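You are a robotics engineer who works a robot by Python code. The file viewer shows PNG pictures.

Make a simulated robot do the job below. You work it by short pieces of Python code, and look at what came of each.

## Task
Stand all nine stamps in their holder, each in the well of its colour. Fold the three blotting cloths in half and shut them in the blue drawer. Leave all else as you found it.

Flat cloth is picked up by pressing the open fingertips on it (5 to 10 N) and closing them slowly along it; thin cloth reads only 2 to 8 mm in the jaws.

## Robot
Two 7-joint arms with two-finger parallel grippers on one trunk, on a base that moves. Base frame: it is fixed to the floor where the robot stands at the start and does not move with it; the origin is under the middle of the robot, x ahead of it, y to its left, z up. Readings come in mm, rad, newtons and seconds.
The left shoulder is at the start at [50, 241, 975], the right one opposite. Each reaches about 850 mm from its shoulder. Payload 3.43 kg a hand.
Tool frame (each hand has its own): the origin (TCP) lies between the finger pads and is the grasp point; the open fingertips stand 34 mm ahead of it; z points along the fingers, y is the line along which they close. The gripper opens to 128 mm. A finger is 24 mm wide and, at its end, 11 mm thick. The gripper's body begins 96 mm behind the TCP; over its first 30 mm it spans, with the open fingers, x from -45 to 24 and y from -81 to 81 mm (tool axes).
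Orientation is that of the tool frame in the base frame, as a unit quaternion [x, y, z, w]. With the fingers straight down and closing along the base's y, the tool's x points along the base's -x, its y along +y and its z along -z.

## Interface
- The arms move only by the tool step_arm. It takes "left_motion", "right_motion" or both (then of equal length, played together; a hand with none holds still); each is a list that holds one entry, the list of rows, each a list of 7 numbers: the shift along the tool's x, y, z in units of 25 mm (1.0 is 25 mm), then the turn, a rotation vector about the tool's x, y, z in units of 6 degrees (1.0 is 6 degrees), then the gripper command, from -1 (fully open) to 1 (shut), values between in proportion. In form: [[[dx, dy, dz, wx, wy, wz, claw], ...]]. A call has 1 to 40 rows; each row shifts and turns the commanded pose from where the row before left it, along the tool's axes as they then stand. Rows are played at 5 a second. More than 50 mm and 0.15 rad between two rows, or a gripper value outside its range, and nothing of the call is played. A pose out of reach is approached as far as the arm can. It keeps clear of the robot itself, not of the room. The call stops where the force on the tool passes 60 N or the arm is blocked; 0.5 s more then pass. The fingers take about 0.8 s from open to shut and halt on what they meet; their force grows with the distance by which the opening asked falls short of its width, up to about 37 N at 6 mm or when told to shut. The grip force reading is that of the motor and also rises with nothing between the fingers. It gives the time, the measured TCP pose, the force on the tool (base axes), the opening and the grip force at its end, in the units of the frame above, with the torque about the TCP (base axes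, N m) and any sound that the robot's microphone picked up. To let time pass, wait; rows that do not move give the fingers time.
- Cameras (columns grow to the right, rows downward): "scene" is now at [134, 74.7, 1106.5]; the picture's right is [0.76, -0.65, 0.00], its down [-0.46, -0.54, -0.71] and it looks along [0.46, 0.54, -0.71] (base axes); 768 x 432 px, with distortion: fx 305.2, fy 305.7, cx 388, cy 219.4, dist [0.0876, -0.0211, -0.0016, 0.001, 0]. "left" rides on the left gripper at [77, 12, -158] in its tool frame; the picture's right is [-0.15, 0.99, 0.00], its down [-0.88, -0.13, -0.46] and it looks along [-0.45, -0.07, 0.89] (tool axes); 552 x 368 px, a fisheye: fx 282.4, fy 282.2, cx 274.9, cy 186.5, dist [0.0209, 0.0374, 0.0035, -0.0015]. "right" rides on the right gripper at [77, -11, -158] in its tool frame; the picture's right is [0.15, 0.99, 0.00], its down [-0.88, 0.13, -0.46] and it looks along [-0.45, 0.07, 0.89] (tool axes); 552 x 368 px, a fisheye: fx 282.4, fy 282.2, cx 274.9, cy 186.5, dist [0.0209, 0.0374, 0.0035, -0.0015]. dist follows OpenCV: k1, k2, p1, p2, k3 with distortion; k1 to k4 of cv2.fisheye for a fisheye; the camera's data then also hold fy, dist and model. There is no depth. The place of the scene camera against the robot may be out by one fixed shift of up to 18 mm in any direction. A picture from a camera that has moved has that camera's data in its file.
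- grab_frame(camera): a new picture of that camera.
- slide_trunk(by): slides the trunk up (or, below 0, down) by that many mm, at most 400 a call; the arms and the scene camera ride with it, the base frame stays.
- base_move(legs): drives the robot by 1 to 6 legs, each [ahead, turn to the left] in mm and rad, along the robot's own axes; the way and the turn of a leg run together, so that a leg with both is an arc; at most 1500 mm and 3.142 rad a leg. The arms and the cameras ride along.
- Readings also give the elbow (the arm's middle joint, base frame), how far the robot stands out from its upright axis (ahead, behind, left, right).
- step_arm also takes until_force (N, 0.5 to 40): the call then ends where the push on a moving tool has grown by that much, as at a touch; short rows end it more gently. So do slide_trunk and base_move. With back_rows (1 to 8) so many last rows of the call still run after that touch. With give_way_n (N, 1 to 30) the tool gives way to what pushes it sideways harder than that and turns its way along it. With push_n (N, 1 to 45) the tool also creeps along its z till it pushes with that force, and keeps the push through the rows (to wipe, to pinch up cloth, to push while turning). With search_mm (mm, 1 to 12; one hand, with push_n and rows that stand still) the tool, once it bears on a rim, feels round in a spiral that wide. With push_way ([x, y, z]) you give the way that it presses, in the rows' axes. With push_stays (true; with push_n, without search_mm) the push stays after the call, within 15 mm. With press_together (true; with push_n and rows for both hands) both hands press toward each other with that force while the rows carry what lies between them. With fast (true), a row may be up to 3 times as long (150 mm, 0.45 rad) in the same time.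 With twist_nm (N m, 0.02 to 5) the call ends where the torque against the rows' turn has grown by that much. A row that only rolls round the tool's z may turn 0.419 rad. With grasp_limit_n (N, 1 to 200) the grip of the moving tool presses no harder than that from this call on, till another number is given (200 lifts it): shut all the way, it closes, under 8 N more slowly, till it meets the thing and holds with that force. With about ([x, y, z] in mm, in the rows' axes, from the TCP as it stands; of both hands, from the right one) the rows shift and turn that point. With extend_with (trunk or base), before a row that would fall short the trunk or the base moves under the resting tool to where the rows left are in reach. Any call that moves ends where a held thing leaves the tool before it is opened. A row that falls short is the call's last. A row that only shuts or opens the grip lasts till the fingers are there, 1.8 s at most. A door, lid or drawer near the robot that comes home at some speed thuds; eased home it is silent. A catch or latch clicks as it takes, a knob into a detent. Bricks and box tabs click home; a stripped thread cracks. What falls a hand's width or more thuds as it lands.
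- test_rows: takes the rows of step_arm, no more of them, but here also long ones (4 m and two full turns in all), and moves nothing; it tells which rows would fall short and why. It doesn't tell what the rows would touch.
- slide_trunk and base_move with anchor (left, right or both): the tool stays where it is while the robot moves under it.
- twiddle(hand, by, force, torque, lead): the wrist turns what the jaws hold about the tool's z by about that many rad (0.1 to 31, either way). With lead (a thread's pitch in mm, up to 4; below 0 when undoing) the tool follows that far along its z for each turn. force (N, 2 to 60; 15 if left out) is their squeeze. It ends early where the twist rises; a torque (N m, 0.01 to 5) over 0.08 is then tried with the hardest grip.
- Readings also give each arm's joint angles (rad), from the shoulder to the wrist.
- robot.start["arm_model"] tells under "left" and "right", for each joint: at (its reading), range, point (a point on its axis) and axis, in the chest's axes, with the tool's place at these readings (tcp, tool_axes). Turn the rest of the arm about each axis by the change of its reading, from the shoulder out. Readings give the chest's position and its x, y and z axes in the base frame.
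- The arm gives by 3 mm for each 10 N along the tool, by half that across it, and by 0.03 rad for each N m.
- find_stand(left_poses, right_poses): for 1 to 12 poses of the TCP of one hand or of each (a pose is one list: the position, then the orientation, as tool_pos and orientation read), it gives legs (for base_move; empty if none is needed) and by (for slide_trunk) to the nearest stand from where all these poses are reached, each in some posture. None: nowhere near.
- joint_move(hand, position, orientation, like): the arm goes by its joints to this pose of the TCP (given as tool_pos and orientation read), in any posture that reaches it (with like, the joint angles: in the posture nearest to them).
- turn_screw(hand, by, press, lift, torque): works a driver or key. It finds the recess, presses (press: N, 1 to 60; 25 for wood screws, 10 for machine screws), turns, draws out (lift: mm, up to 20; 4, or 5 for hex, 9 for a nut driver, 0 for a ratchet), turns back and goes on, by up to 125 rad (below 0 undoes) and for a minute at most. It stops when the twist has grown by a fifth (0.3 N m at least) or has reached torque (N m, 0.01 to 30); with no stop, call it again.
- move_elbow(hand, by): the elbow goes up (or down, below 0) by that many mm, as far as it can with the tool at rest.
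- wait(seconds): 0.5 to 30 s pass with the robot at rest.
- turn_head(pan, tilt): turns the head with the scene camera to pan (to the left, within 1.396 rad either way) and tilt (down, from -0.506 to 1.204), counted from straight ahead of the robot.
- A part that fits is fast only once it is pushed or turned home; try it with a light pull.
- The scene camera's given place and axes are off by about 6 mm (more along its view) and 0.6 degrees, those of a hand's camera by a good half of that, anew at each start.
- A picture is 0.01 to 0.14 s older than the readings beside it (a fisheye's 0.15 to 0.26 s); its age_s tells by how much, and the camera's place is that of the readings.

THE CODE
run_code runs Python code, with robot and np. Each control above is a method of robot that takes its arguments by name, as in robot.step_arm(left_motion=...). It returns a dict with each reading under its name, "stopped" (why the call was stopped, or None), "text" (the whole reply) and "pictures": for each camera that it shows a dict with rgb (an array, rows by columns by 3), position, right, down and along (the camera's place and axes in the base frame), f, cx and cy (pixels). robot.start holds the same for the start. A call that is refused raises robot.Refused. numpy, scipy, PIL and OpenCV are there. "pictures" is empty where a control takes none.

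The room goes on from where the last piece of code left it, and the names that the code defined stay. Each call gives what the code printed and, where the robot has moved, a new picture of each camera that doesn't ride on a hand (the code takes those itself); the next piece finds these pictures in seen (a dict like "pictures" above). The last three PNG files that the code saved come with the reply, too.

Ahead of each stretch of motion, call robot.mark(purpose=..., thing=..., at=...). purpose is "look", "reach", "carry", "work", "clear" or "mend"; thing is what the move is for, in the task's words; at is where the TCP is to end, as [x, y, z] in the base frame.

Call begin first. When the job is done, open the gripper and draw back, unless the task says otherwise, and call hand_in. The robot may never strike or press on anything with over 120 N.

Request:
begin()

```text
The code runs in /workdir/runs/start0.
clock: 0.0
left_tool_pos: [362.3, 400.5, 835.6]
left_orientation: [0.002, 1.0, 0.001, 0.001]
left_contact_force: [0.0, 0.0, 0.0]
left_wrist_torque: [0.0, 0.0, 0.0]
left_width: 128.1
left_gripper_force: 0.1
left_joint angles: [-0.145, 2.005, 0.201, 2.0, 1.977, -1.431, 0.473]
left_elbow: [89.0, 521.0, 1105.0]
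right_tool_pos: [369.9, 42.2, 831.2]
right_orientation: [0.001, 1.0, 0.001, 0.0]
right_contact_force: [0.0, 0.0, 0.0]
right_wrist_torque: [0.0, 0.0, 0.0]
right_width: 128.1
right_gripper_force: 0.1
right_joint angles: [1.674, 0.101, -1.388, 1.681, -1.445, 1.751, -1.541]
right_elbow: [358.0, -253.0, 1011.0]
trunk travel left (down, up): [-147.0, 254.0]
robot x, y, heading: [-0.6, -1.5, -0.004]
stands out: [420.0, 280.0, 590.0, 300.0]
chest position: [0.0, -0.0, 975.4]
chest axes: [[1.0, 0.0, 0.0], [0.0, 1.0, 0.0], [0.0, 0.0, 1.0]]
head pan, tilt: [0.864, 0.784]
at 0 s; pictures: scene
```

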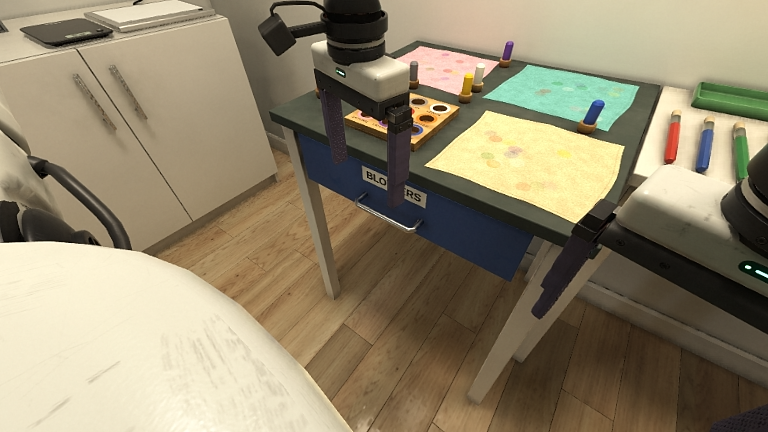

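```python
import os, json
from PIL import Image
print(os.getcwd())
print({k:(v if k not in ('pictures',) else None) for k,v in robot.start.items()})
pics={}
for c in ['scene','left','right']:
    r=robot.grab_frame(camera=c)
    p=r['pictures'][c]
    pics[c]=p
    print(c,{k:v for k,v in p.items() if k!='rgb'})
    Image.fromarray(p['rgb']).resize((p['rgb'].shape[1]*2,p['rgb'].shape[0]*2),Image.LANCZOS).save(f'{c}0.png')
```

```text
/workdir/runs/start0
{'stopped': None, 'text': 'clock: 0.0\nleft_tool_pos: [362.3, 400.5, 835.6]\nleft_orientation: [0.002, 1.0, 0.001, 0.001]\nleft_contact_force: [0.0, 0.0, 0.0]\nleft_wrist_torque: [0.0, 0.0, 0.0]\nleft_width: 128.1\nleft_gripper_force: 0.1\nleft_joint angles: [-0.145, 2.005, 0.201, 2.0, 1.977, -1.431, 0.473]\nleft_elbow: [89.0, 521.0, 1105.0]\nright_tool_pos: [369.9, 42.2, 831.2]\nright_orientation: [0.001, 1.0, 0.001, 0.0]\nright_contact_force: [0.0, 0.0, 0.0]\nright_wrist_torque: [0.0, 0.0, 0.0]\nright_width: 128.1\nright_gripper_force: 0.1\nright_joint angles: [1.674, 0.101, -1.388, 1.681, -1.445, 1.751, -1.541]\nright_elbow: [358.0, -253.0, 1011.0]\ntrunk travel left (down, up): [-147.0, 254.0]\nrobot x, y, heading: [-0.6, -1.5, -0.004]\nstands out: [420.0, 280.0, 590.0, 300.0]\nchest position: [0.0, -0.0, 975.4]\nchest axes: [[1.0, 0.0, 0.0], [0.0, 1.0, 0.0], [0.0, 0.0, 1.0]]\nhead pan, tilt: [0.864, 0.784]', 'clock': 0.0, 'left_tool_pos': [362.3, 400.5, 835.6], 'left_orientation': [0.002, 1.0, 0.001, 0.001], 'left_contact_force': [0.0, 0.0, 0.0], 'left_wrist_torque': [0.0, 0.0, 0.0], 'left_width': 128.1, 'left_gripper_force': 0.1, 'left_joint angles': [-0.145, 2.005, 0.201, 2.0, 1.977, -1.431, 0.473], 'left_elbow': [89.0, 521.0, 1105.0], 'right_tool_pos': [369.9, 42.2, 831.2], 'right_orientation': [0.001, 1.0, 0.001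, 0.0], 'right_contact_force': [0.0, 0.0, 0.0], 'right_wrist_torque': [0.0, 0.0, 0.0], 'right_width': 128.1, 'right_gripper_force': 0.1, 'right_joint angles': [1.674, 0.101, -1.388, 1.681, -1.445, 1.751, -1.541], 'right_elbow': [358.0, -253.0, 1011.0], 'trunk travel left (down, up)': [-147.0, 254.0], 'robot x, y, heading': [-0.6, -1.5, -0.004], 'stands out': [420.0, 280.0, 590.0, 300.0], 'chest position': [0.0, -0.0, 975.4], 'chest axes': [[1.0, 0.0, 0.0], [0.0, 1.0, 0.0], [0.0, 0.0, 1.0]], 'head pan, tilt': [0.864, 0.784], 'pictures': None, 'arm_model': {'left': {'at': [-0.14416, 2.00486, 0.20106, 2.00085, 1.97833, -1.43169, 0.47333], 'range': [[-1.15192, 2.96706], [-0.40143, 2.56563], [-2.56563, 2.56563], [0.03491, 2.51327], [-2.86234, 2.86234], [-2.00713, 2.00713], [-3.00197, 3.00197]], 'point': [[50.0, 176.8, 0.0], [50.0, 241.2, 0.0], [55.6, 325.5, 38.7], [88.6, 520.7, 129.8], [182.5, 492.9, 124.4], [362.0, 400.1, 96.1], [362.1, 400.2, 41.1]], 'axis': [[0.0, -1.0, 0.0], [0.9896, 0.0, -0.1436], [-0.0604, -0.9073, -0.4162], [0.07, 0.412, -0.9085], [-0.8799, 0.4546, 0.1384], [-0.4593, -0.8883, -0.0021], [-0.0012, -0.0017, 1.0]], 'slides': [False, False, False, False, False, False, False], 'tcp': [362.3, 400.5, -139.9], 'tool_axes': [[-1.0, 0.0039, -0.0012], [0.0039, 1.0, 0.0017], [0.0012, 0.0017, -1.0]]}, 'right': {'at': [1.67377, 0.10193, -1.38754, 1.68005, -1.44583, 1.75004, -1.54165], 'range': [[-1.15192, 2.96706], [-0.40143, 2.56563], [-2.56563, 2.56563], [0.03491, 2.51327], [-2.86234, 2.86234], [-2.00713, 2.00713], [-3.00197, 3.00197]], 'point': [[50.0, -176.7, 0.0], [50.0, -241.1, 0.0], [142.0, -250.6, 9.5], [358.4, -253.1, 35.5], [375.6, -158.6, 55.2], [370.0, 42.0, 91.8], [370.0, 42.0, 36.8]], 'axis': [[0.0, -1.0, 0.0], [0.1028, 0.0, -0.9947], [0.9895, -0.1018,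 0.1023], [-0.1196, -0.1812, 0.9761], [-0.0275, 0.9834, 0.1792], [-0.9996, -0.028, 0.0001], [-0.0001, 0.001, -1.0]], 'slides': [False, False, False, False, False, False, False], 'tcp': [369.9, 42.2, -144.2], 'tool_axes': [[-1.0, 0.0011, 0.0001], [0.0011, 1.0, 0.001], [-0.0001, 0.001, -1.0]]}}}
scene {'position': array([ 134. ,   74.7, 1106.5]), 'right': array([ 0.7599, -0.65  ,  0.    ]), 'down': array([-0.4586, -0.5361, -0.7087]), 'along': array([ 0.4607,  0.5386, -0.7055]), 'f': 305.2, 'cx': 388.0, 'cy': 219.4, 'fy': 305.7, 'dist': array([ 0.0876, -0.0211, -0.0016,  0.001 ,  0.    ]), 'model': 'radial', 'age_s': 0.109}
left {'position': array([283.5, 411.6, 994.3]), 'right': array([1.515e-01, 9.884e-01, 4.000e-04]), 'down': array([ 0.8793, -0.135 ,  0.4568]), 'along': array([ 0.4515, -0.0689, -0.8896]), 'f': 282.4, 'cx': 274.9, 'cy': 186.5, 'fy': 282.2, 'dist': array([ 0.0209,  0.0374,  0.0035, -0.0015]), 'model': 'fisheye', 'age_s': 0.207}
right {'position': array([292.2,  31. , 989.6]), 'right': array([-1.440e-01,  9.896e-01, -3.000e-04]), 'down': array([0.881 , 0.1283, 0.4554]), 'along': array([ 0.4507,  0.0653, -0.8903]), 'f': 282.4, 'cx': 274.9, 'cy': 186.5, 'fy': 282.2, 'dist': array([ 0.0209,  0.0374,  0.0035, -0.0015]), 'model': 'fisheye', 'age_s': 0.238}
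at 0 s; pictures: scene0.png, left0.png, right0.png
```

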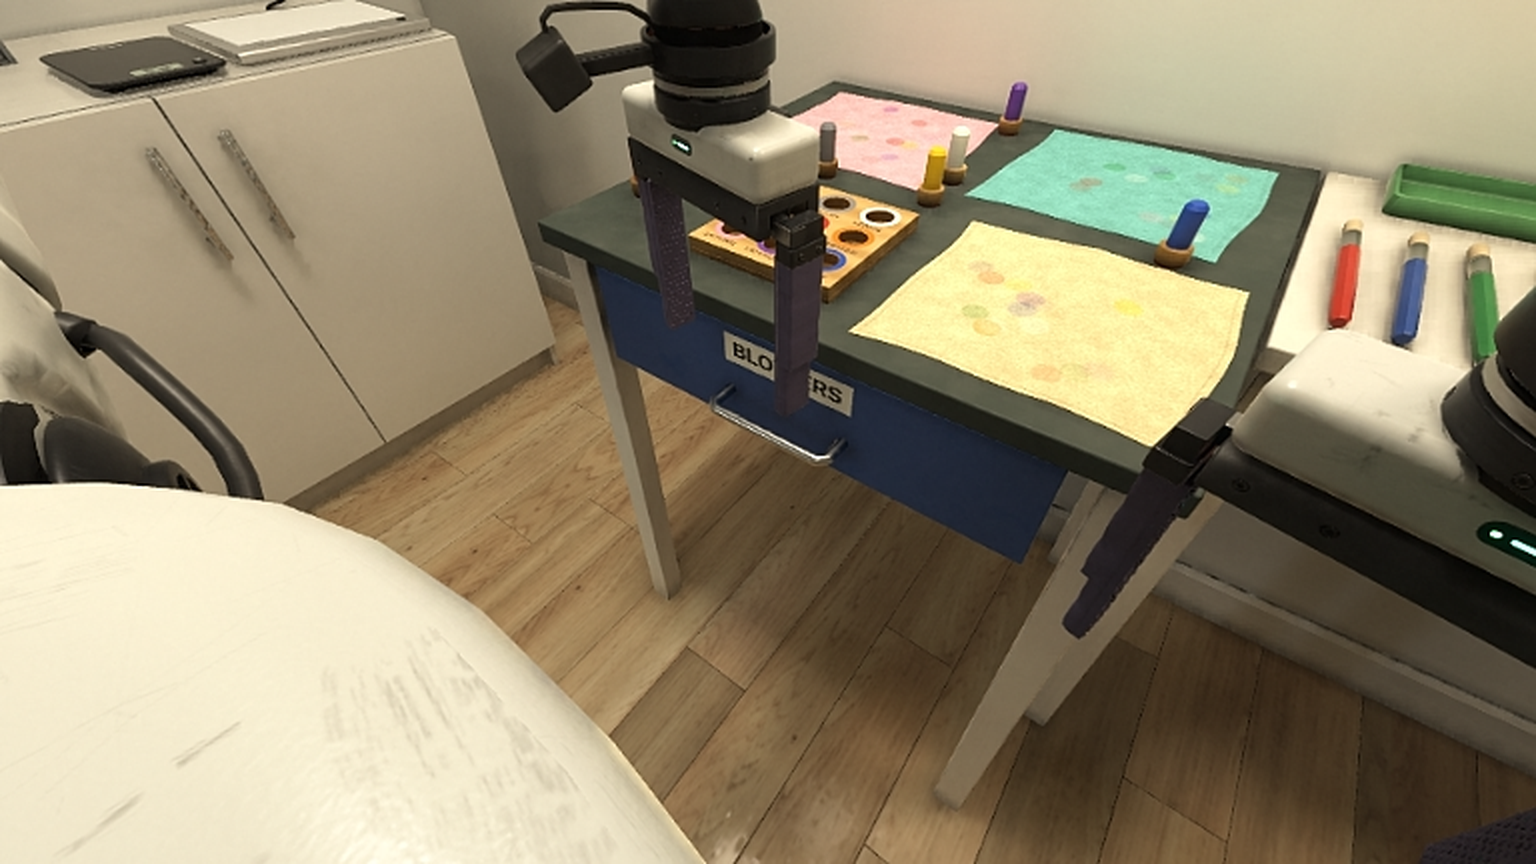

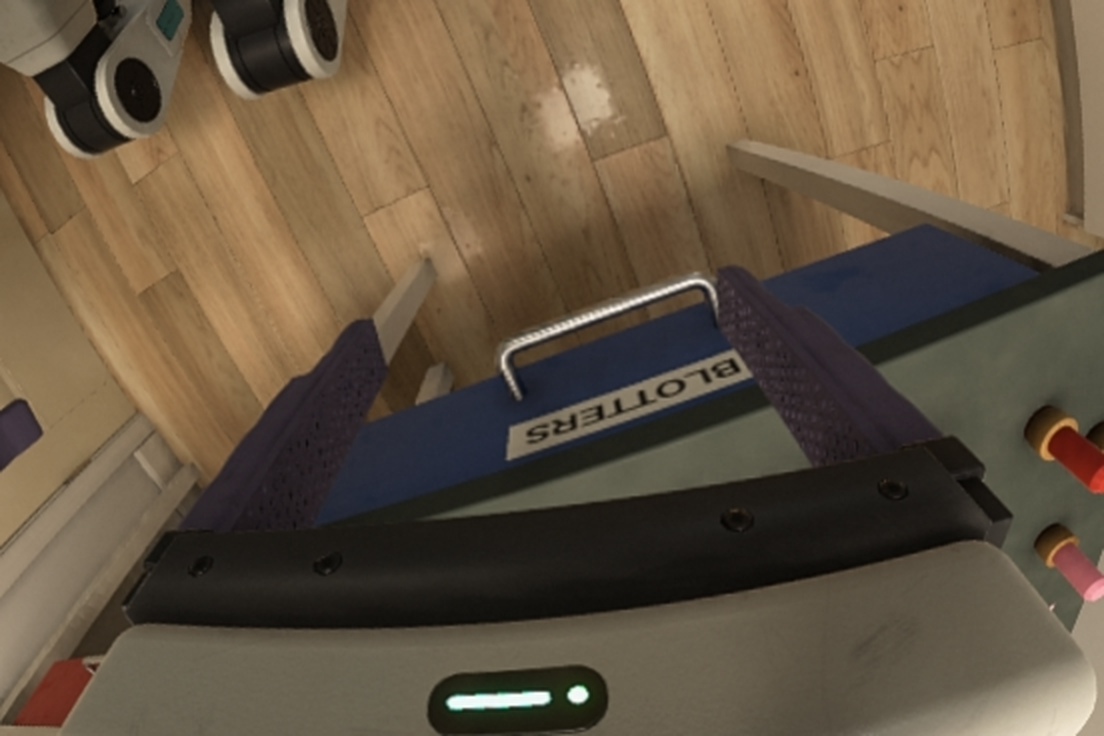

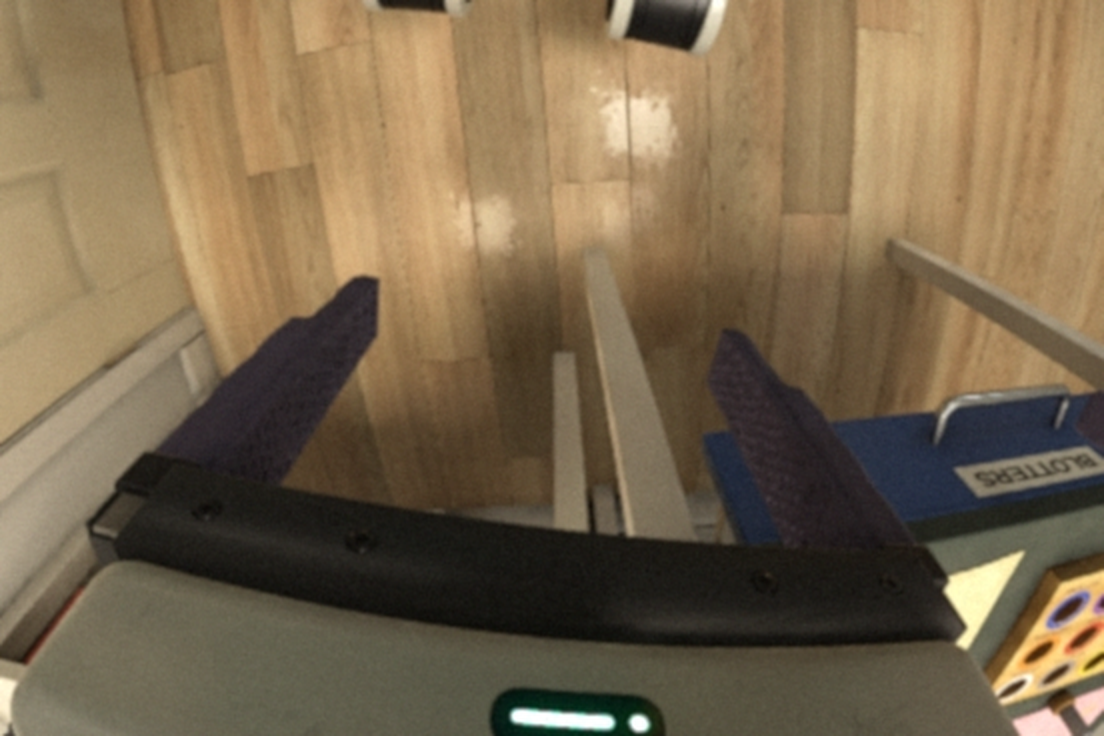

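```python
import cv2
from scipy.spatial.transform import Rotation as Rot
def KD(p):
    K=np.array([[p['f'],0,p['cx']],[0,p['fy'],p['cy']],[0,0,1.]]); return K,np.array(p['dist'],float)
def Rc(p): return np.array([p['right'],p['down'],p['along']],float)
def ray(p,uv):
    K,D=KD(p); uv=np.array(uv,float).reshape(-1,1,2)
    if p['model']=='fisheye': n=cv2.fisheye.undistortPoints(uv,K,D)
    else: n=cv2.undistortPointsIter(uv,K,D,None,None,(3,100,1e-9))
    n=n.reshape(-1,2); d=np.c_[n,np.ones(len(n))]@Rc(p)
    d/=np.linalg.norm(d,axis=1)[:,None]
    return d if len(d)>1 else d[0]
def proj(p,X):
    K,D=KD(p); X=np.array(X,float).reshape(-1,3); c=(X-p['position'])@Rc(p).T
    if p['model']=='fisheye':
        r=np.hypot(c[:,0],c[:,1]); th=np.arctan2(r,c[:,2]); td=th*(1+D[0]*th**2+D[1]*th**4+D[2]*th**6+D[3]*th**8)
        s=td/np.maximum(r,1e-9); uv=np.c_[K[0,0]*c[:,0]*s+K[0,2],K[1,1]*c[:,1]*s+K[1,2]]
    else:
        uv=cv2.projectPoints(c.reshape(-1,1,3),np.zeros(3),np.zeros(3),K,D)[0].reshape(-1,2)
    return uv if len(uv)>1 else uv[0]
def onz(p,uv,z):
    d=ray(p,uv); o=np.array(p['position'],float)
    if d.ndim==1: return o+d*(z-o[2])/d[2]
    return o+d*((z-o[2])/d[:,2])[:,None]
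def tri(obs):
    A=np.zeros((3,3));b=np.zeros(3)
    for p,uv in obs:
        d=ray(p,uv);M=np.eye(3)-np.outer(d,d);A+=M;b+=M@p['position']
    X=np.linalg.solve(A,b)
    return X,[np.round(proj(p,X)-uv,1) for p,uv in obs]
def crop(p,box,s,name,grid=20,gamma=1.0):
    from PIL import ImageDraw
    x0,y0,x1,y1=box
    a=p['rgb'] if isinstance(p,dict) else p
    if gamma!=1: a=(255*(a/255.)**gamma).astype(np.uint8)
    im=Image.fromarray(a).crop(box).resize(((x1-x0)*s,(y1-y0)*s),Image.BICUBIC)
    d=ImageDraw.Draw(im)
    if grid:
        for x in range((x0//grid+1)*grid,x1,grid):
            X=(x-x0+.5)*s; d.line([(X,0),(X,8)],fill=(0,255,255)); d.text((X+2,8),str(x),fill=(0,255,255))
            for y in range((y0//grid+1)*grid,y1,grid):
                Y=(y-y0+.5)*s; d.line([(X-2,Y),(X+2,Y)],fill=(0,255,255));d.line([(X,Y-2),(X,Y+2)],fill=(0,255,255))
        for y in range((y0//grid+1)*grid,y1,grid):
            Y=(y-y0+.5)*s; d.line([(0,Y),(8,Y)],fill=(0,255,255)); d.text((10,Y-5),str(y),fill=(0,255,255))
    im.save(name)
S0,L0,R0=pics['scene'],pics['left'],pics['right']
crop(S0,(260,20,540,240),5,'a.png')
crop(L0,(220,100,552,330),4,'b.png')
crop(R0,(340,170,552,368),5,'c.png')
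```

```text
at 0 s; pictures: a.png, b.png, c.png
```

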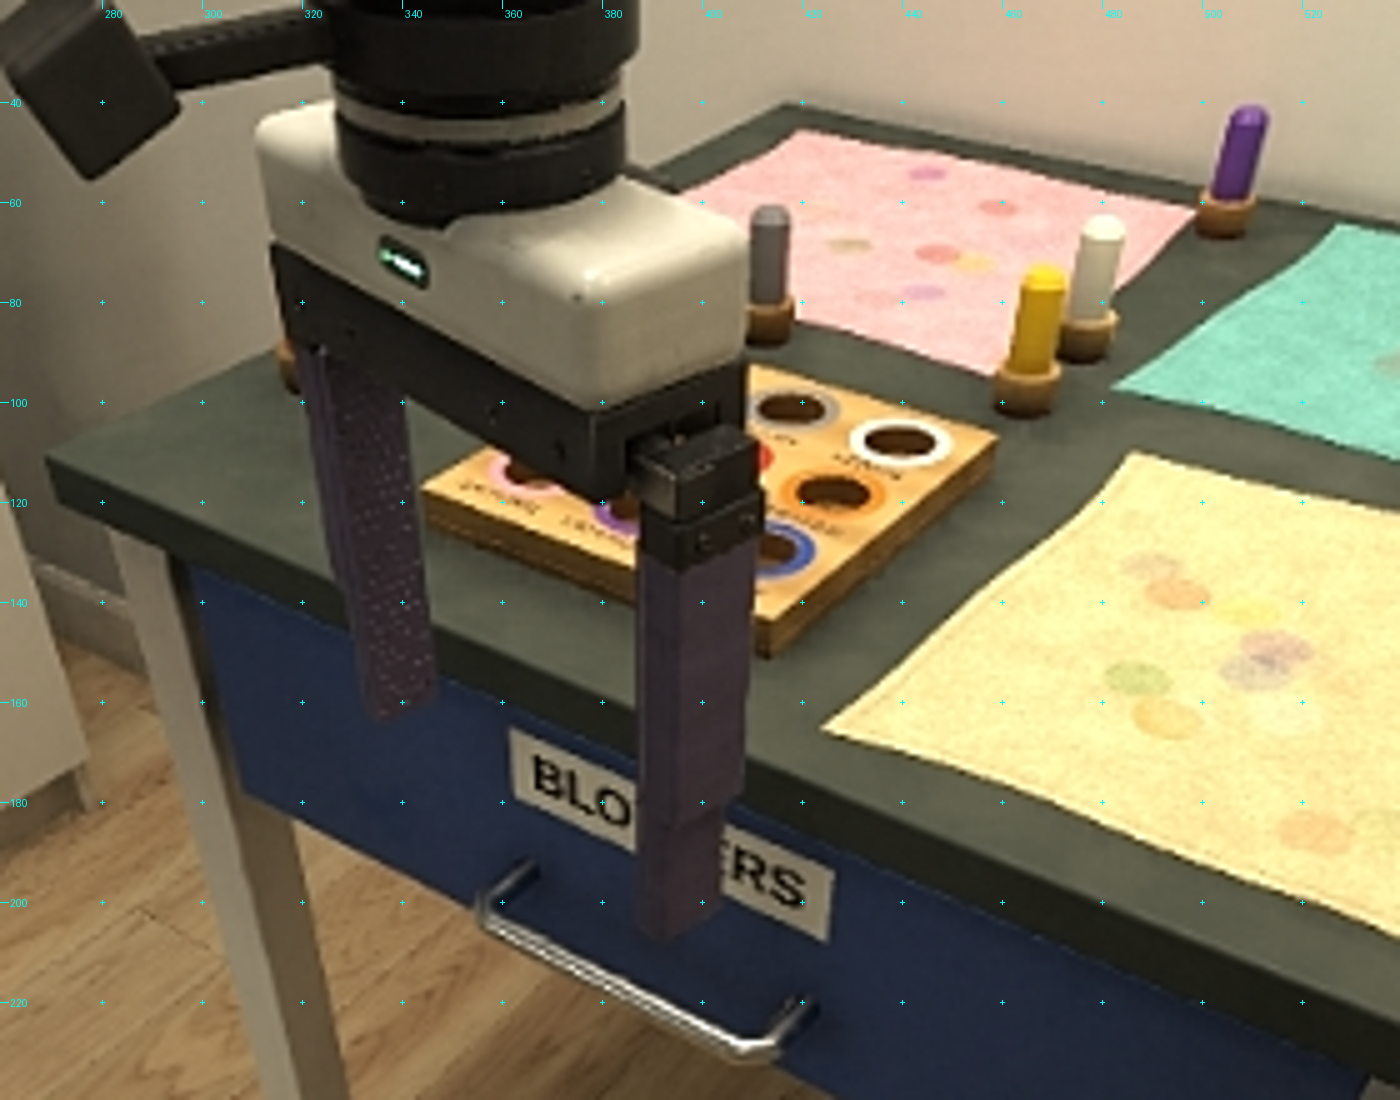

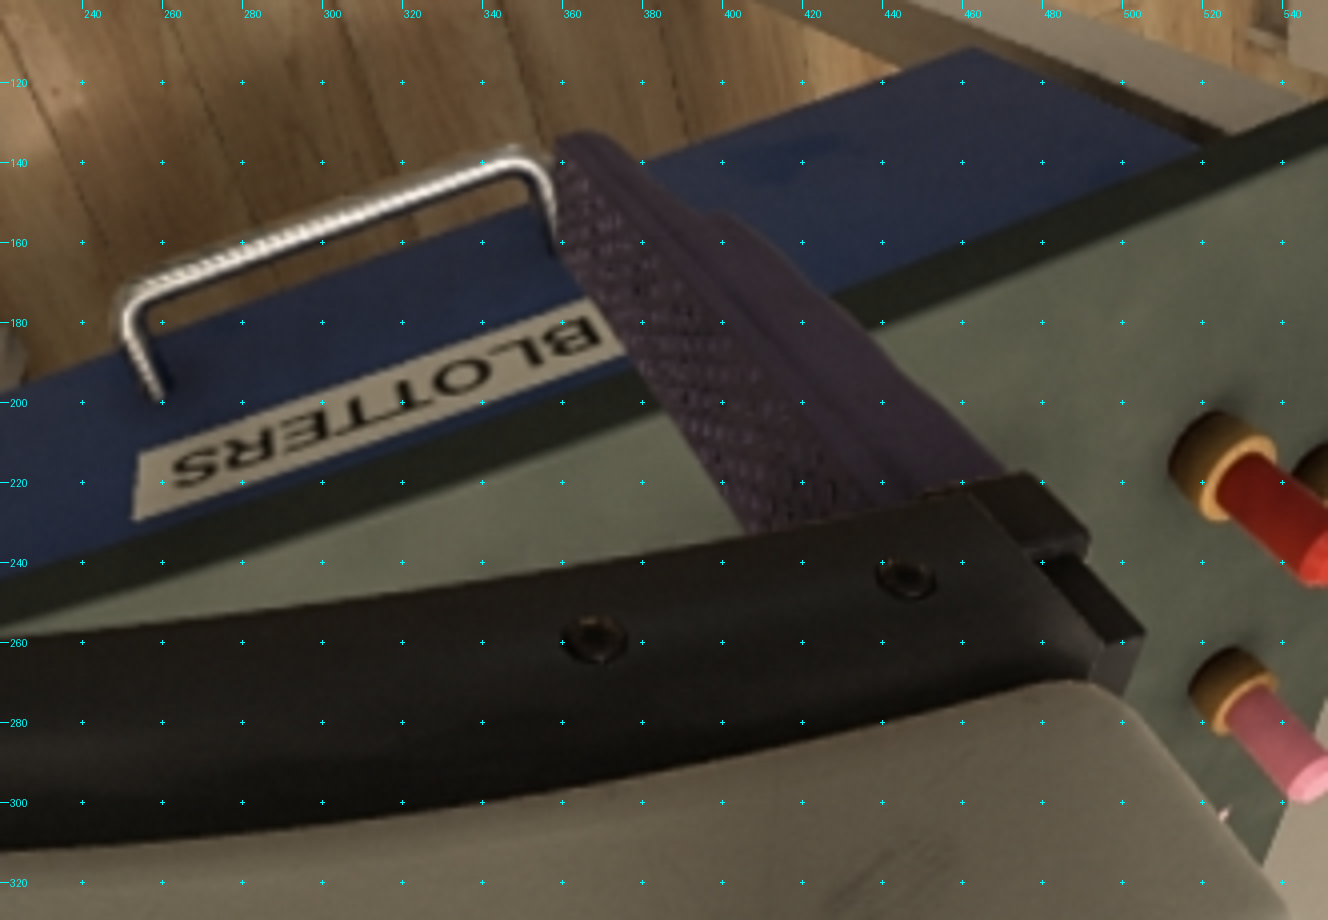

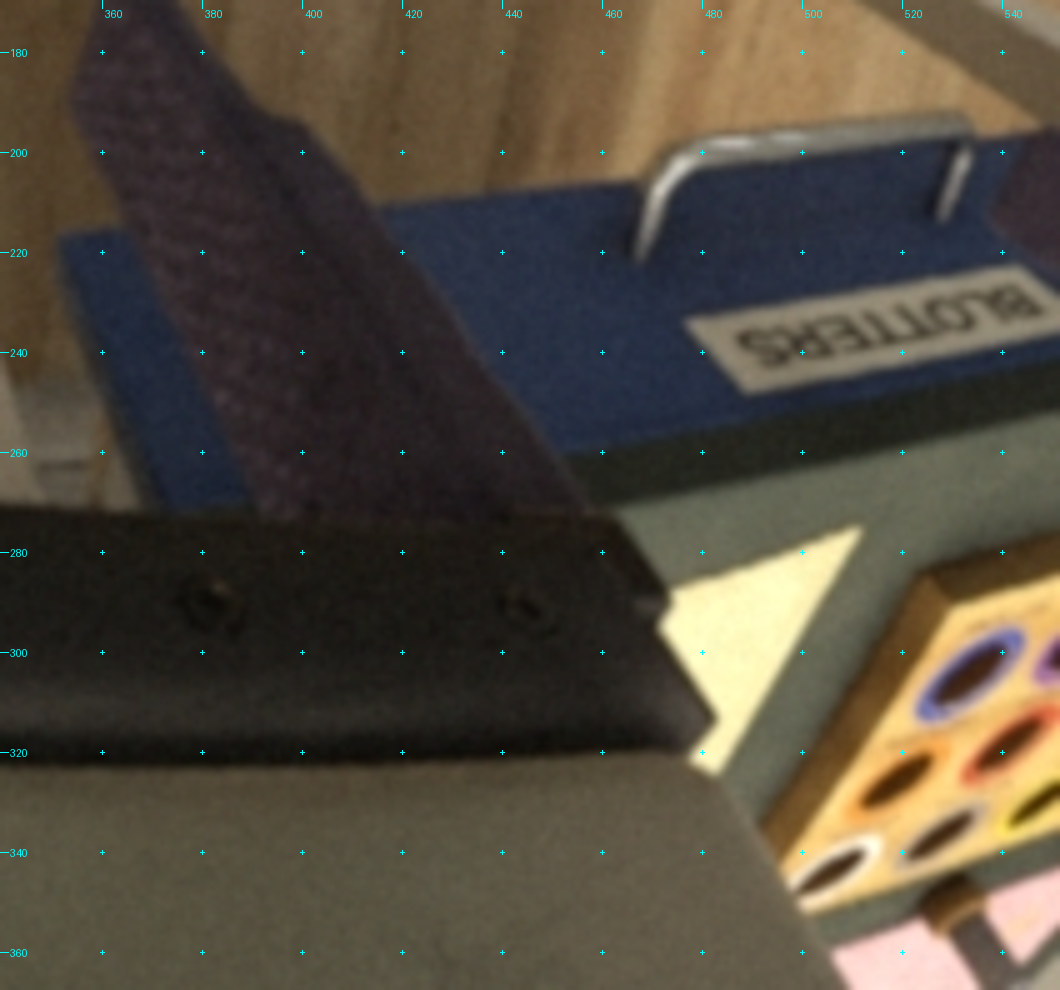

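```python
np.set_printoptions(precision=1,suppress=True,linewidth=160)
print('label BR',tri([(S0,(425,207.5)),(L0,(254.3,212.3)),(R0,(476.3,233.5))]))
print('label BR LR',tri([(L0,(254.3,212.3)),(R0,(476.3,233.5))]))
print('label TR',tri([(S0,(426,194.5)),(L0,(252.5,229.5)),(R0,(488.5,248.5))]))
print('label TR LR',tri([(L0,(252.5,229.5)),(R0,(488.5,248.5))]))
print('label BL',tri([(S0,(362,179)),(R0,(543.5,222.5))]))
print('handle foot R',tri([(S0,(420.5,221)),(L0,(259.5,198)),(R0,(467.5,221))]))
print('handle foot L',tri([(S0,(365.5,193.5)),(L0,(359,162)),(R0,(528,213))]))
print('yellow corner',tri([(S0,(424,165)),(R0,(512,275))]))
print('holder corner top',tri([(S0,(412.7,143.5)),(R0,(529.5,290.5))]))
print('holder corner bot',tri([(S0,(412.7,151)),(R0,(524.5,283.5))]))
print('white well',tri([(S0,(439.5,107.7)),(R0,(506.3,344))]))
print('orange well',tri([(S0,(426,118)),(R0,(519,326))]))
print('grey well',tri([(S0,(417.7,101.3)),(R0,(527.7,336.7))]))
print('drawer BL',tri([(S0,(308,177.5)),(L0,(462,111))]))
print('drawer BR',tri([(S0,(510.5,281)),(R0,(351,216.5))]))
```

```text
label BR (array([466.8, 358.2, 706.7]), [array([-1.3,  0.8]), array([-0.1,  4.6]), array([-0. , -1.9])])
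label BR LR (array([465.8, 358.8, 705.8]), [array([0.4, 3.4]), array([ 0.3, -2.8])])
label TR (array([467.6, 358.3, 740.1]), [array([-0.5,  0.3]), array([0.2, 4.3]), array([ 0. , -2.7])])
label TR LR (array([467.2, 358.6, 739.8]), [array([0.4, 3.8]), array([ 0.2, -3.1])])
label BL (array([439.7, 518.5, 699.3]), [array([ 0.2, -0.8]), array([-0.3, -0.9])])
handle foot R (array([465.4, 363.2, 671.5]), [array([-0.5, -0.8]), array([-0.1,  2.9]), array([-0.5, -2.7])])
handle foot L (array([432.8, 497.5, 674.2]), [array([ 0.7, -0.3]), array([0.9, 3.5]), array([ 0.7, -3.5])])
yellow corner (array([484.7, 384.6, 783.3]), [array([-0.2,  0.4]), array([0.1, 0.5])])
holder corner top (array([510. , 441.5, 791. ]), [array([-0.2,  0.4]), array([0.1, 0.6])])
holder corner bot (array([505.1, 435.2, 780. ]), [array([-0.1,  0.2]), array([0.1, 0.3])])
white well (array([645.7, 500.3, 797.1]), [array([-0.6,  1.1]), array([0.1, 1.3])])
orange well (array([594.7, 490.5, 794.9]), [array([-0.4,  0.8]), array([0.1, 1. ])])
grey well (array([639.2, 561.4, 793.2]), [array([-0.5,  0.9]), array([0.1, 1.1])])
drawer BL (array([380.6, 663.3, 646.7]), [array([ 0.5, -0.1]), array([ 0.4, -0.9])])
drawer BR (array([490.3, 168.8, 658.5]), [array([ 0., -1.]), array([-0.5, -1. ])])
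at 0 s; pictures: none, as the robot has not moved
```

```python
def topview(p,z,xr,yr,res,name=None,grid=50):
    from PIL import ImageDraw
    xs=np.arange(xr[1],xr[0],-res); ys=np.arange(yr[1],yr[0],-res)
    X,Y=np.meshgrid(xs,ys,indexing='ij')
    P=np.c_[X.ravel(),Y.ravel(),np.full(X.size,z)]
    c=(P-p['position'])@Rc(p).T
    uv=proj(p,P)
    bad=(c[:,2]<=0)|((p['model']!='fisheye')&(np.hypot(c[:,0],c[:,1])>1.7*c[:,2]))
    uv[bad]=-10
    uv=uv.reshape(X.shape+(2,)).astype(np.float32)
    a=cv2.remap(p['rgb'],uv[...,0],uv[...,1],cv2.INTER_CUBIC)
    if name:
        im=Image.fromarray(a); d=ImageDraw.Draw(im)
        for x in range(int(np.ceil(xr[0]/grid))*grid,int(xr[1]),grid):
            r=(xr[1]-x)/res; d.text((2,r-5),str(x),fill=(0,255,255))
            for y in range(int(np.ceil(yr[0]/grid))*grid,int(yr[1]),grid):
                cc=(yr[1]-y)/res; d.line([(cc-3,r),(cc+3,r)],fill=(255,0,255)); d.line([(cc,r-3),(cc,r+3)],fill=(255,0,255))
        for y in range(int(np.ceil(yr[0]/grid))*grid,int(yr[1]),grid):
            d.text(((yr[1]-y)/res-8,2),str(y),fill=(0,255,255))
        im.save(name)
    return a
topview(S0,779,(300,1200),(-100,1100),1.0,'a.png');
crop(S0,(520,20,768,240),5,'b.png')
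print(onz(S0,[(269,111.5),(417,40),(661,85),(578,244)],779))
```

```text
[[ 367.6  764.9  779. ]
 [ 993.9  926.3  779. ]
 [1154.3  243.7  779. ]
 [ 514.1  119.4  779. ]]
at 0 s; pictures: a.png, b.png
```

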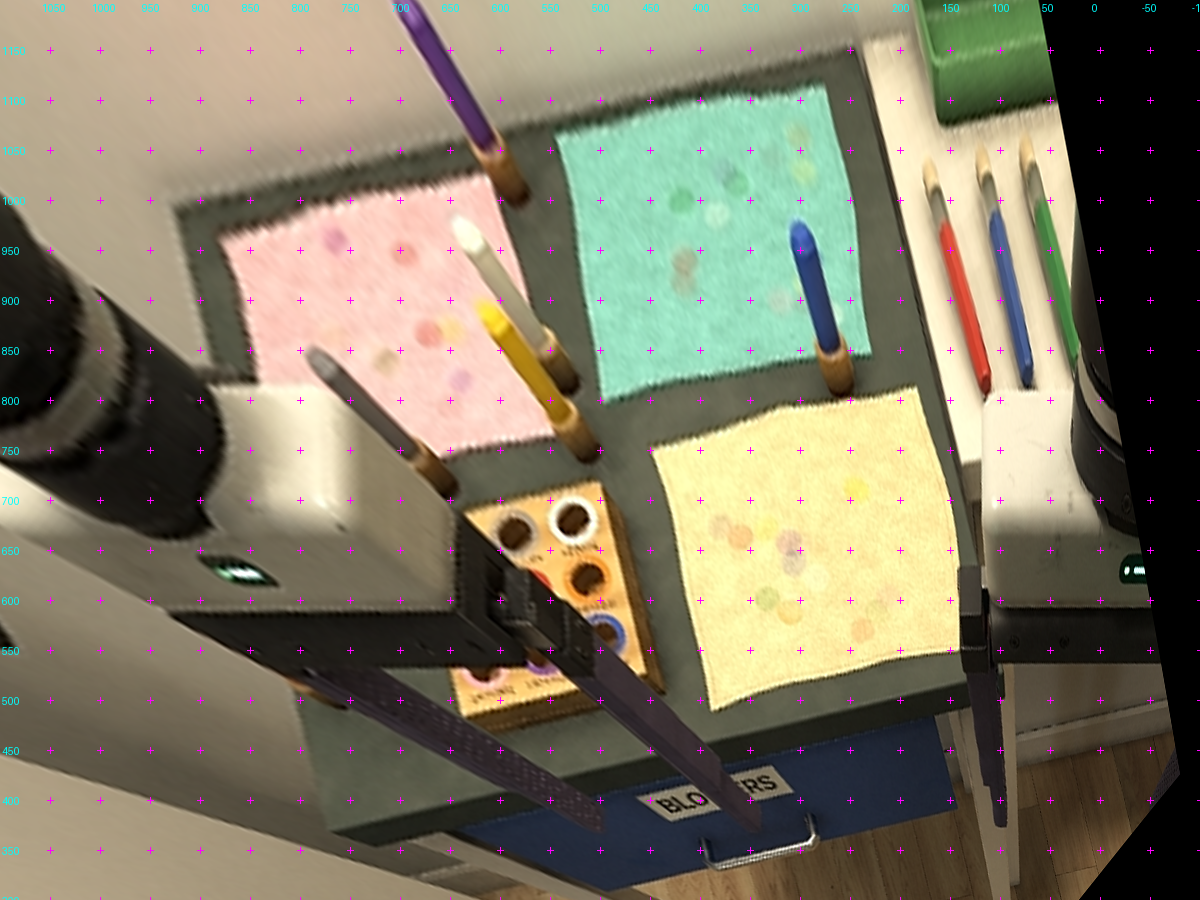

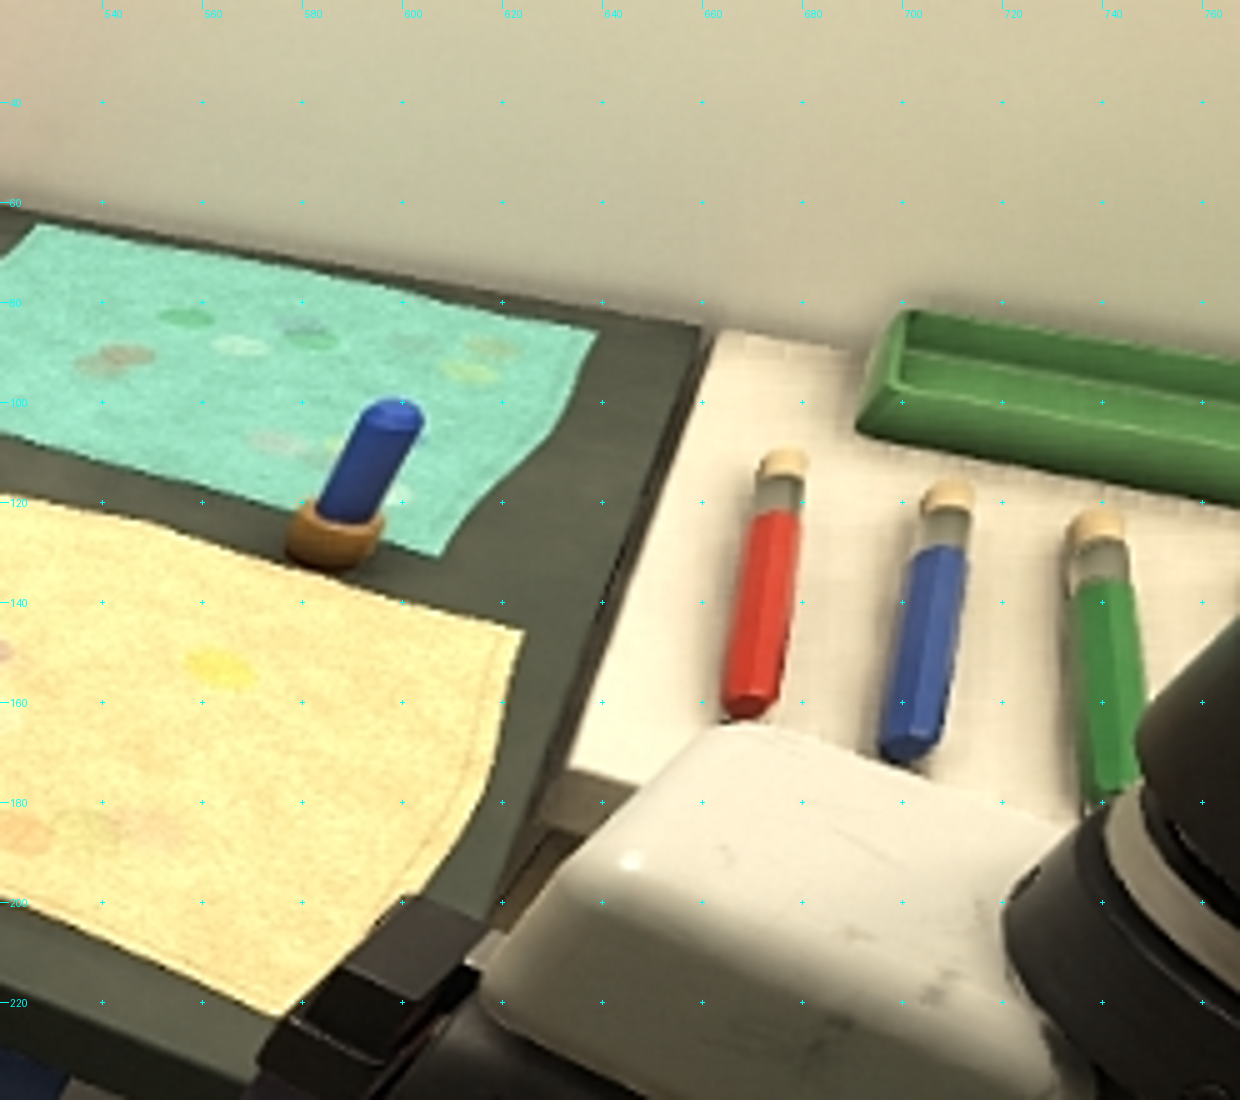

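```python
crop(L0,(0,0,220,140),6,'a.png',gamma=0.7)
crop(R0,(160,0,400,100),5,'b.png',gamma=0.7)
print('legs', onz(S0,[(334,298),(475,403),(520,361)],0), onz(L0,[(366,80),(214,130),(220,184)],0), onz(R0,[(447,123),(298,126),(282,177)],0))
print('cabinet', onz(S0,[(277,181),(193,225),(140,254)],0))
print('wheels L', onz(L0,[(50,72),(140,42)],60), onz(R0,[(208,6),(335,24)],60))
try:
    print(robot.find_stand(left_poses=[[1005,590,840,0.117,0.993,0,0]]))
except Exception as e: print(e)
```

```text
legs [[396.1 718.6   0. ]
 [532.7 120.9   0. ]
 [752.8 100.9   0. ]] [[417.9 717.6  -0. ]
 [523.1 148.6   0. ]
 [743.9 120.    0. ]] [[412.9 741.2   0. ]
 [538.9 150.6   0. ]
 [748.3 124.8   0. ]]
cabinet [[ 571.6 1577.2    0. ]
 [ 103.7 1510.6    0. ]
 [-122.1 1468.4    0. ]]
wheels L [[ 142.2 -433.9   60. ]
 [ 154.   -23.    60. ]] [[ 167.5 -198.    60. ]
 [ 169.4  203.1   60. ]]
{'stopped': None, 'text': 'legs: [[0.0, 1.107], [1173.9, 0.0], [0.0, -2.677]]\nby: 0.0', 'legs': [[0.0, 1.107], [1173.9, 0.0], [0.0, -2.677]], 'by': 0.0, 'pictures': {}}
at 0 s; pictures: scene, a.png, b.png
```

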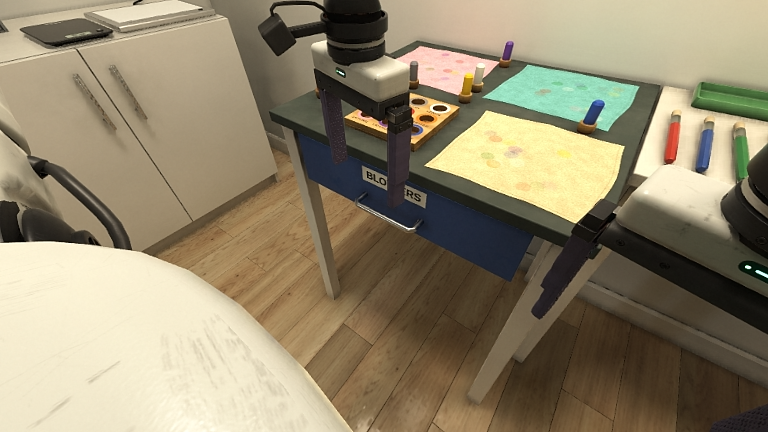

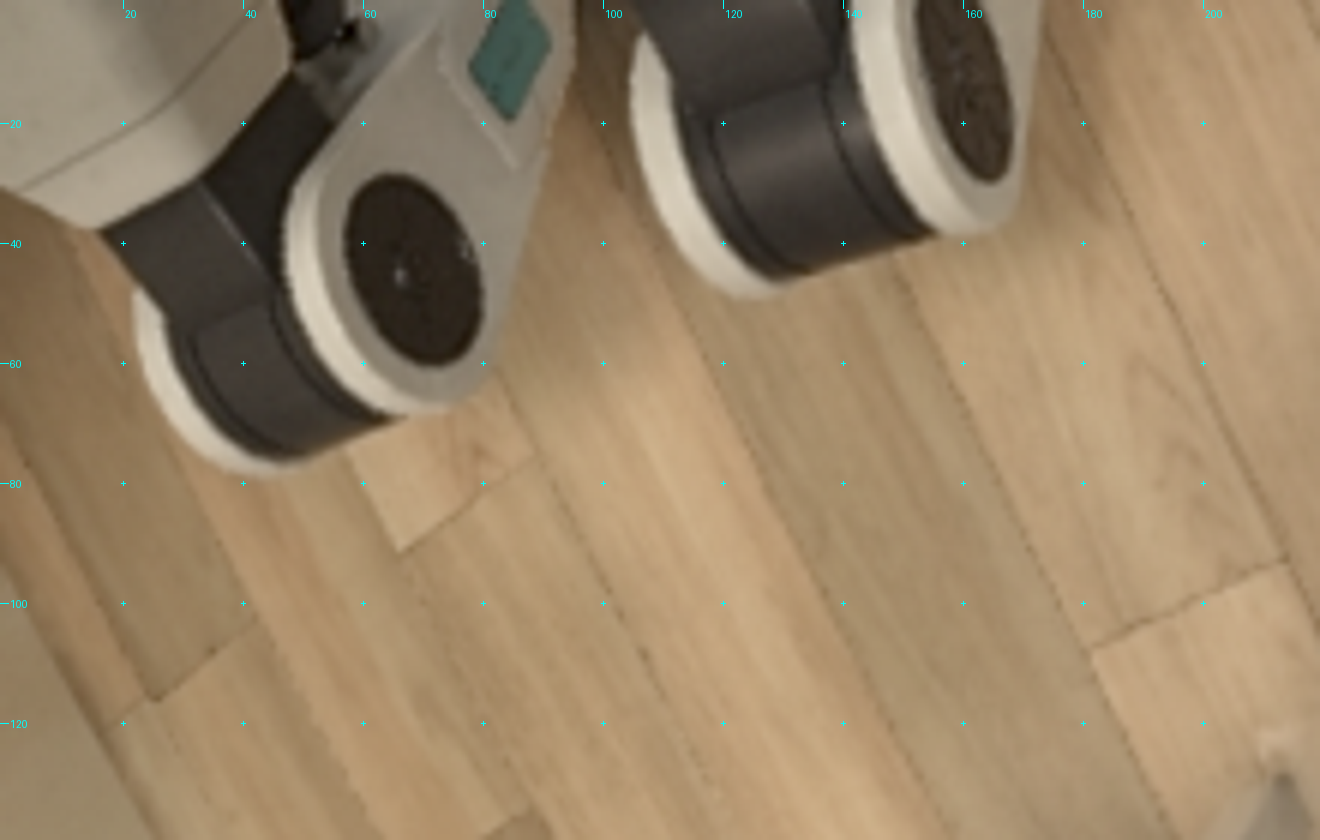

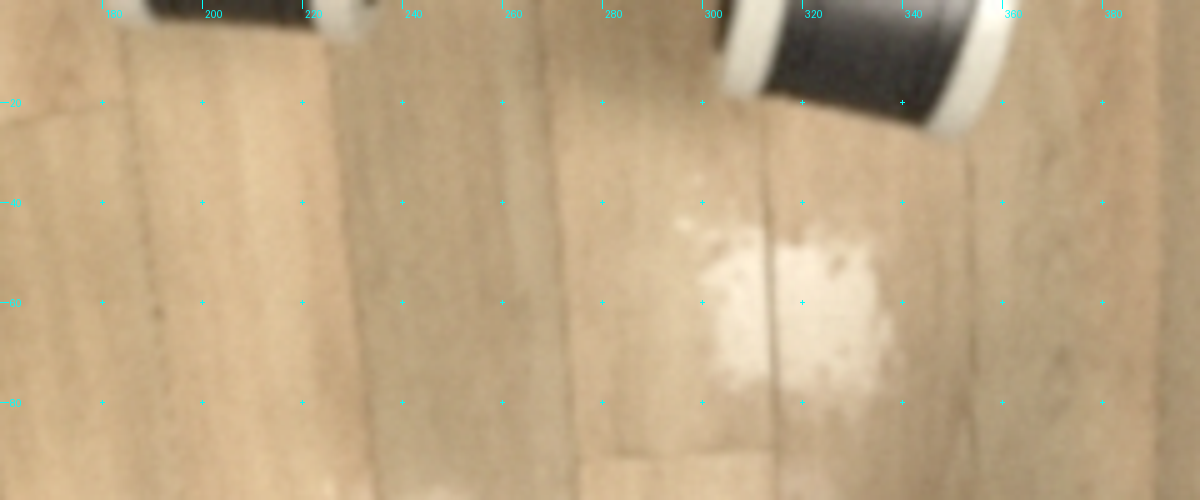

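```python
import time
print('right knee',tri([(L0,(48,77)),(R0,(208,6))]))
print('left knee',tri([(L0,(138,45)),(R0,(331,22))]))
r=robot.grab_frame(camera='scene'); print(r['text'])
print([m for m in dir(robot) if not m.startswith('_')])
```

```text
right knee (array([ 212.5, -106.3,  433. ]), [array([0.8, 2. ]), array([ 0.2, -2.6])])
left knee (array([209.5, 130.9, 403.7]), [array([0.4, 1.3]), array([ 0.3, -1.4])])
taken
['Refused', 'start']
at 0 s; pictures: none, as the robot has not moved
```

```python
robot.mark(purpose="reach",thing="stamps",at=[362,400,960])
r=robot.slide_trunk(by=125); print(r['text'])
def grab(c):
    return robot.grab_frame(camera=c)['pictures'][c]
S1,L1,R1=grab('scene'),grab('left'),grab('right')
crop(L1,(0,0,552,368),2,'a.png',grid=40); crop(R1,(0,0,552,368),2,'b.png',grid=40); crop(S1,(240,40,700,330),3,'c.png')
```

```text
clock: 2.1
left_tool_pos: [361.9, 400.8, 960.2]
left_orientation: [0.002, 1.0, 0.001, 0.001]
left_contact_force: [-1.1, -0.1, -0.9]
left_wrist_torque: [0.1, -0.19, -0.1]
left_width: 128.1
left_gripper_force: 0.1
left_joint angles: [-0.143, 2.002, 0.199, 2.002, 1.977, -1.433, 0.473]
left_elbow: [88.0, 521.0, 1230.0]
right_tool_pos: [369.9, 42.3, 955.7]
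right_orientation: [0.001, 1.0, 0.001, 0.0]
right_contact_force: [-3.5, -0.6, 1.3]
right_wrist_torque: [-0.17, -0.34, -0.05]
right_width: 128.1
right_gripper_force: 0.1
right_joint angles: [1.672, 0.101, -1.388, 1.681, -1.447, 1.749, -1.541]
right_elbow: [358.0, -253.0, 1136.0]
trunk travel left (down, up): [-272.0, 129.0]
robot x, y, heading: [-0.6, -1.5, -0.004]
stands out: [420.0, 280.0, 590.0, 300.0]
chest position: [-0.0, -0.0, 1100.5]
chest axes: [[1.0, 0.0, 0.0], [0.0, 1.0, 0.0], [0.0, 0.0, 1.0]]
head pan, tilt: [0.864, 0.784]
at 2 s; pictures: scene, a.png, b.png, c.png
```

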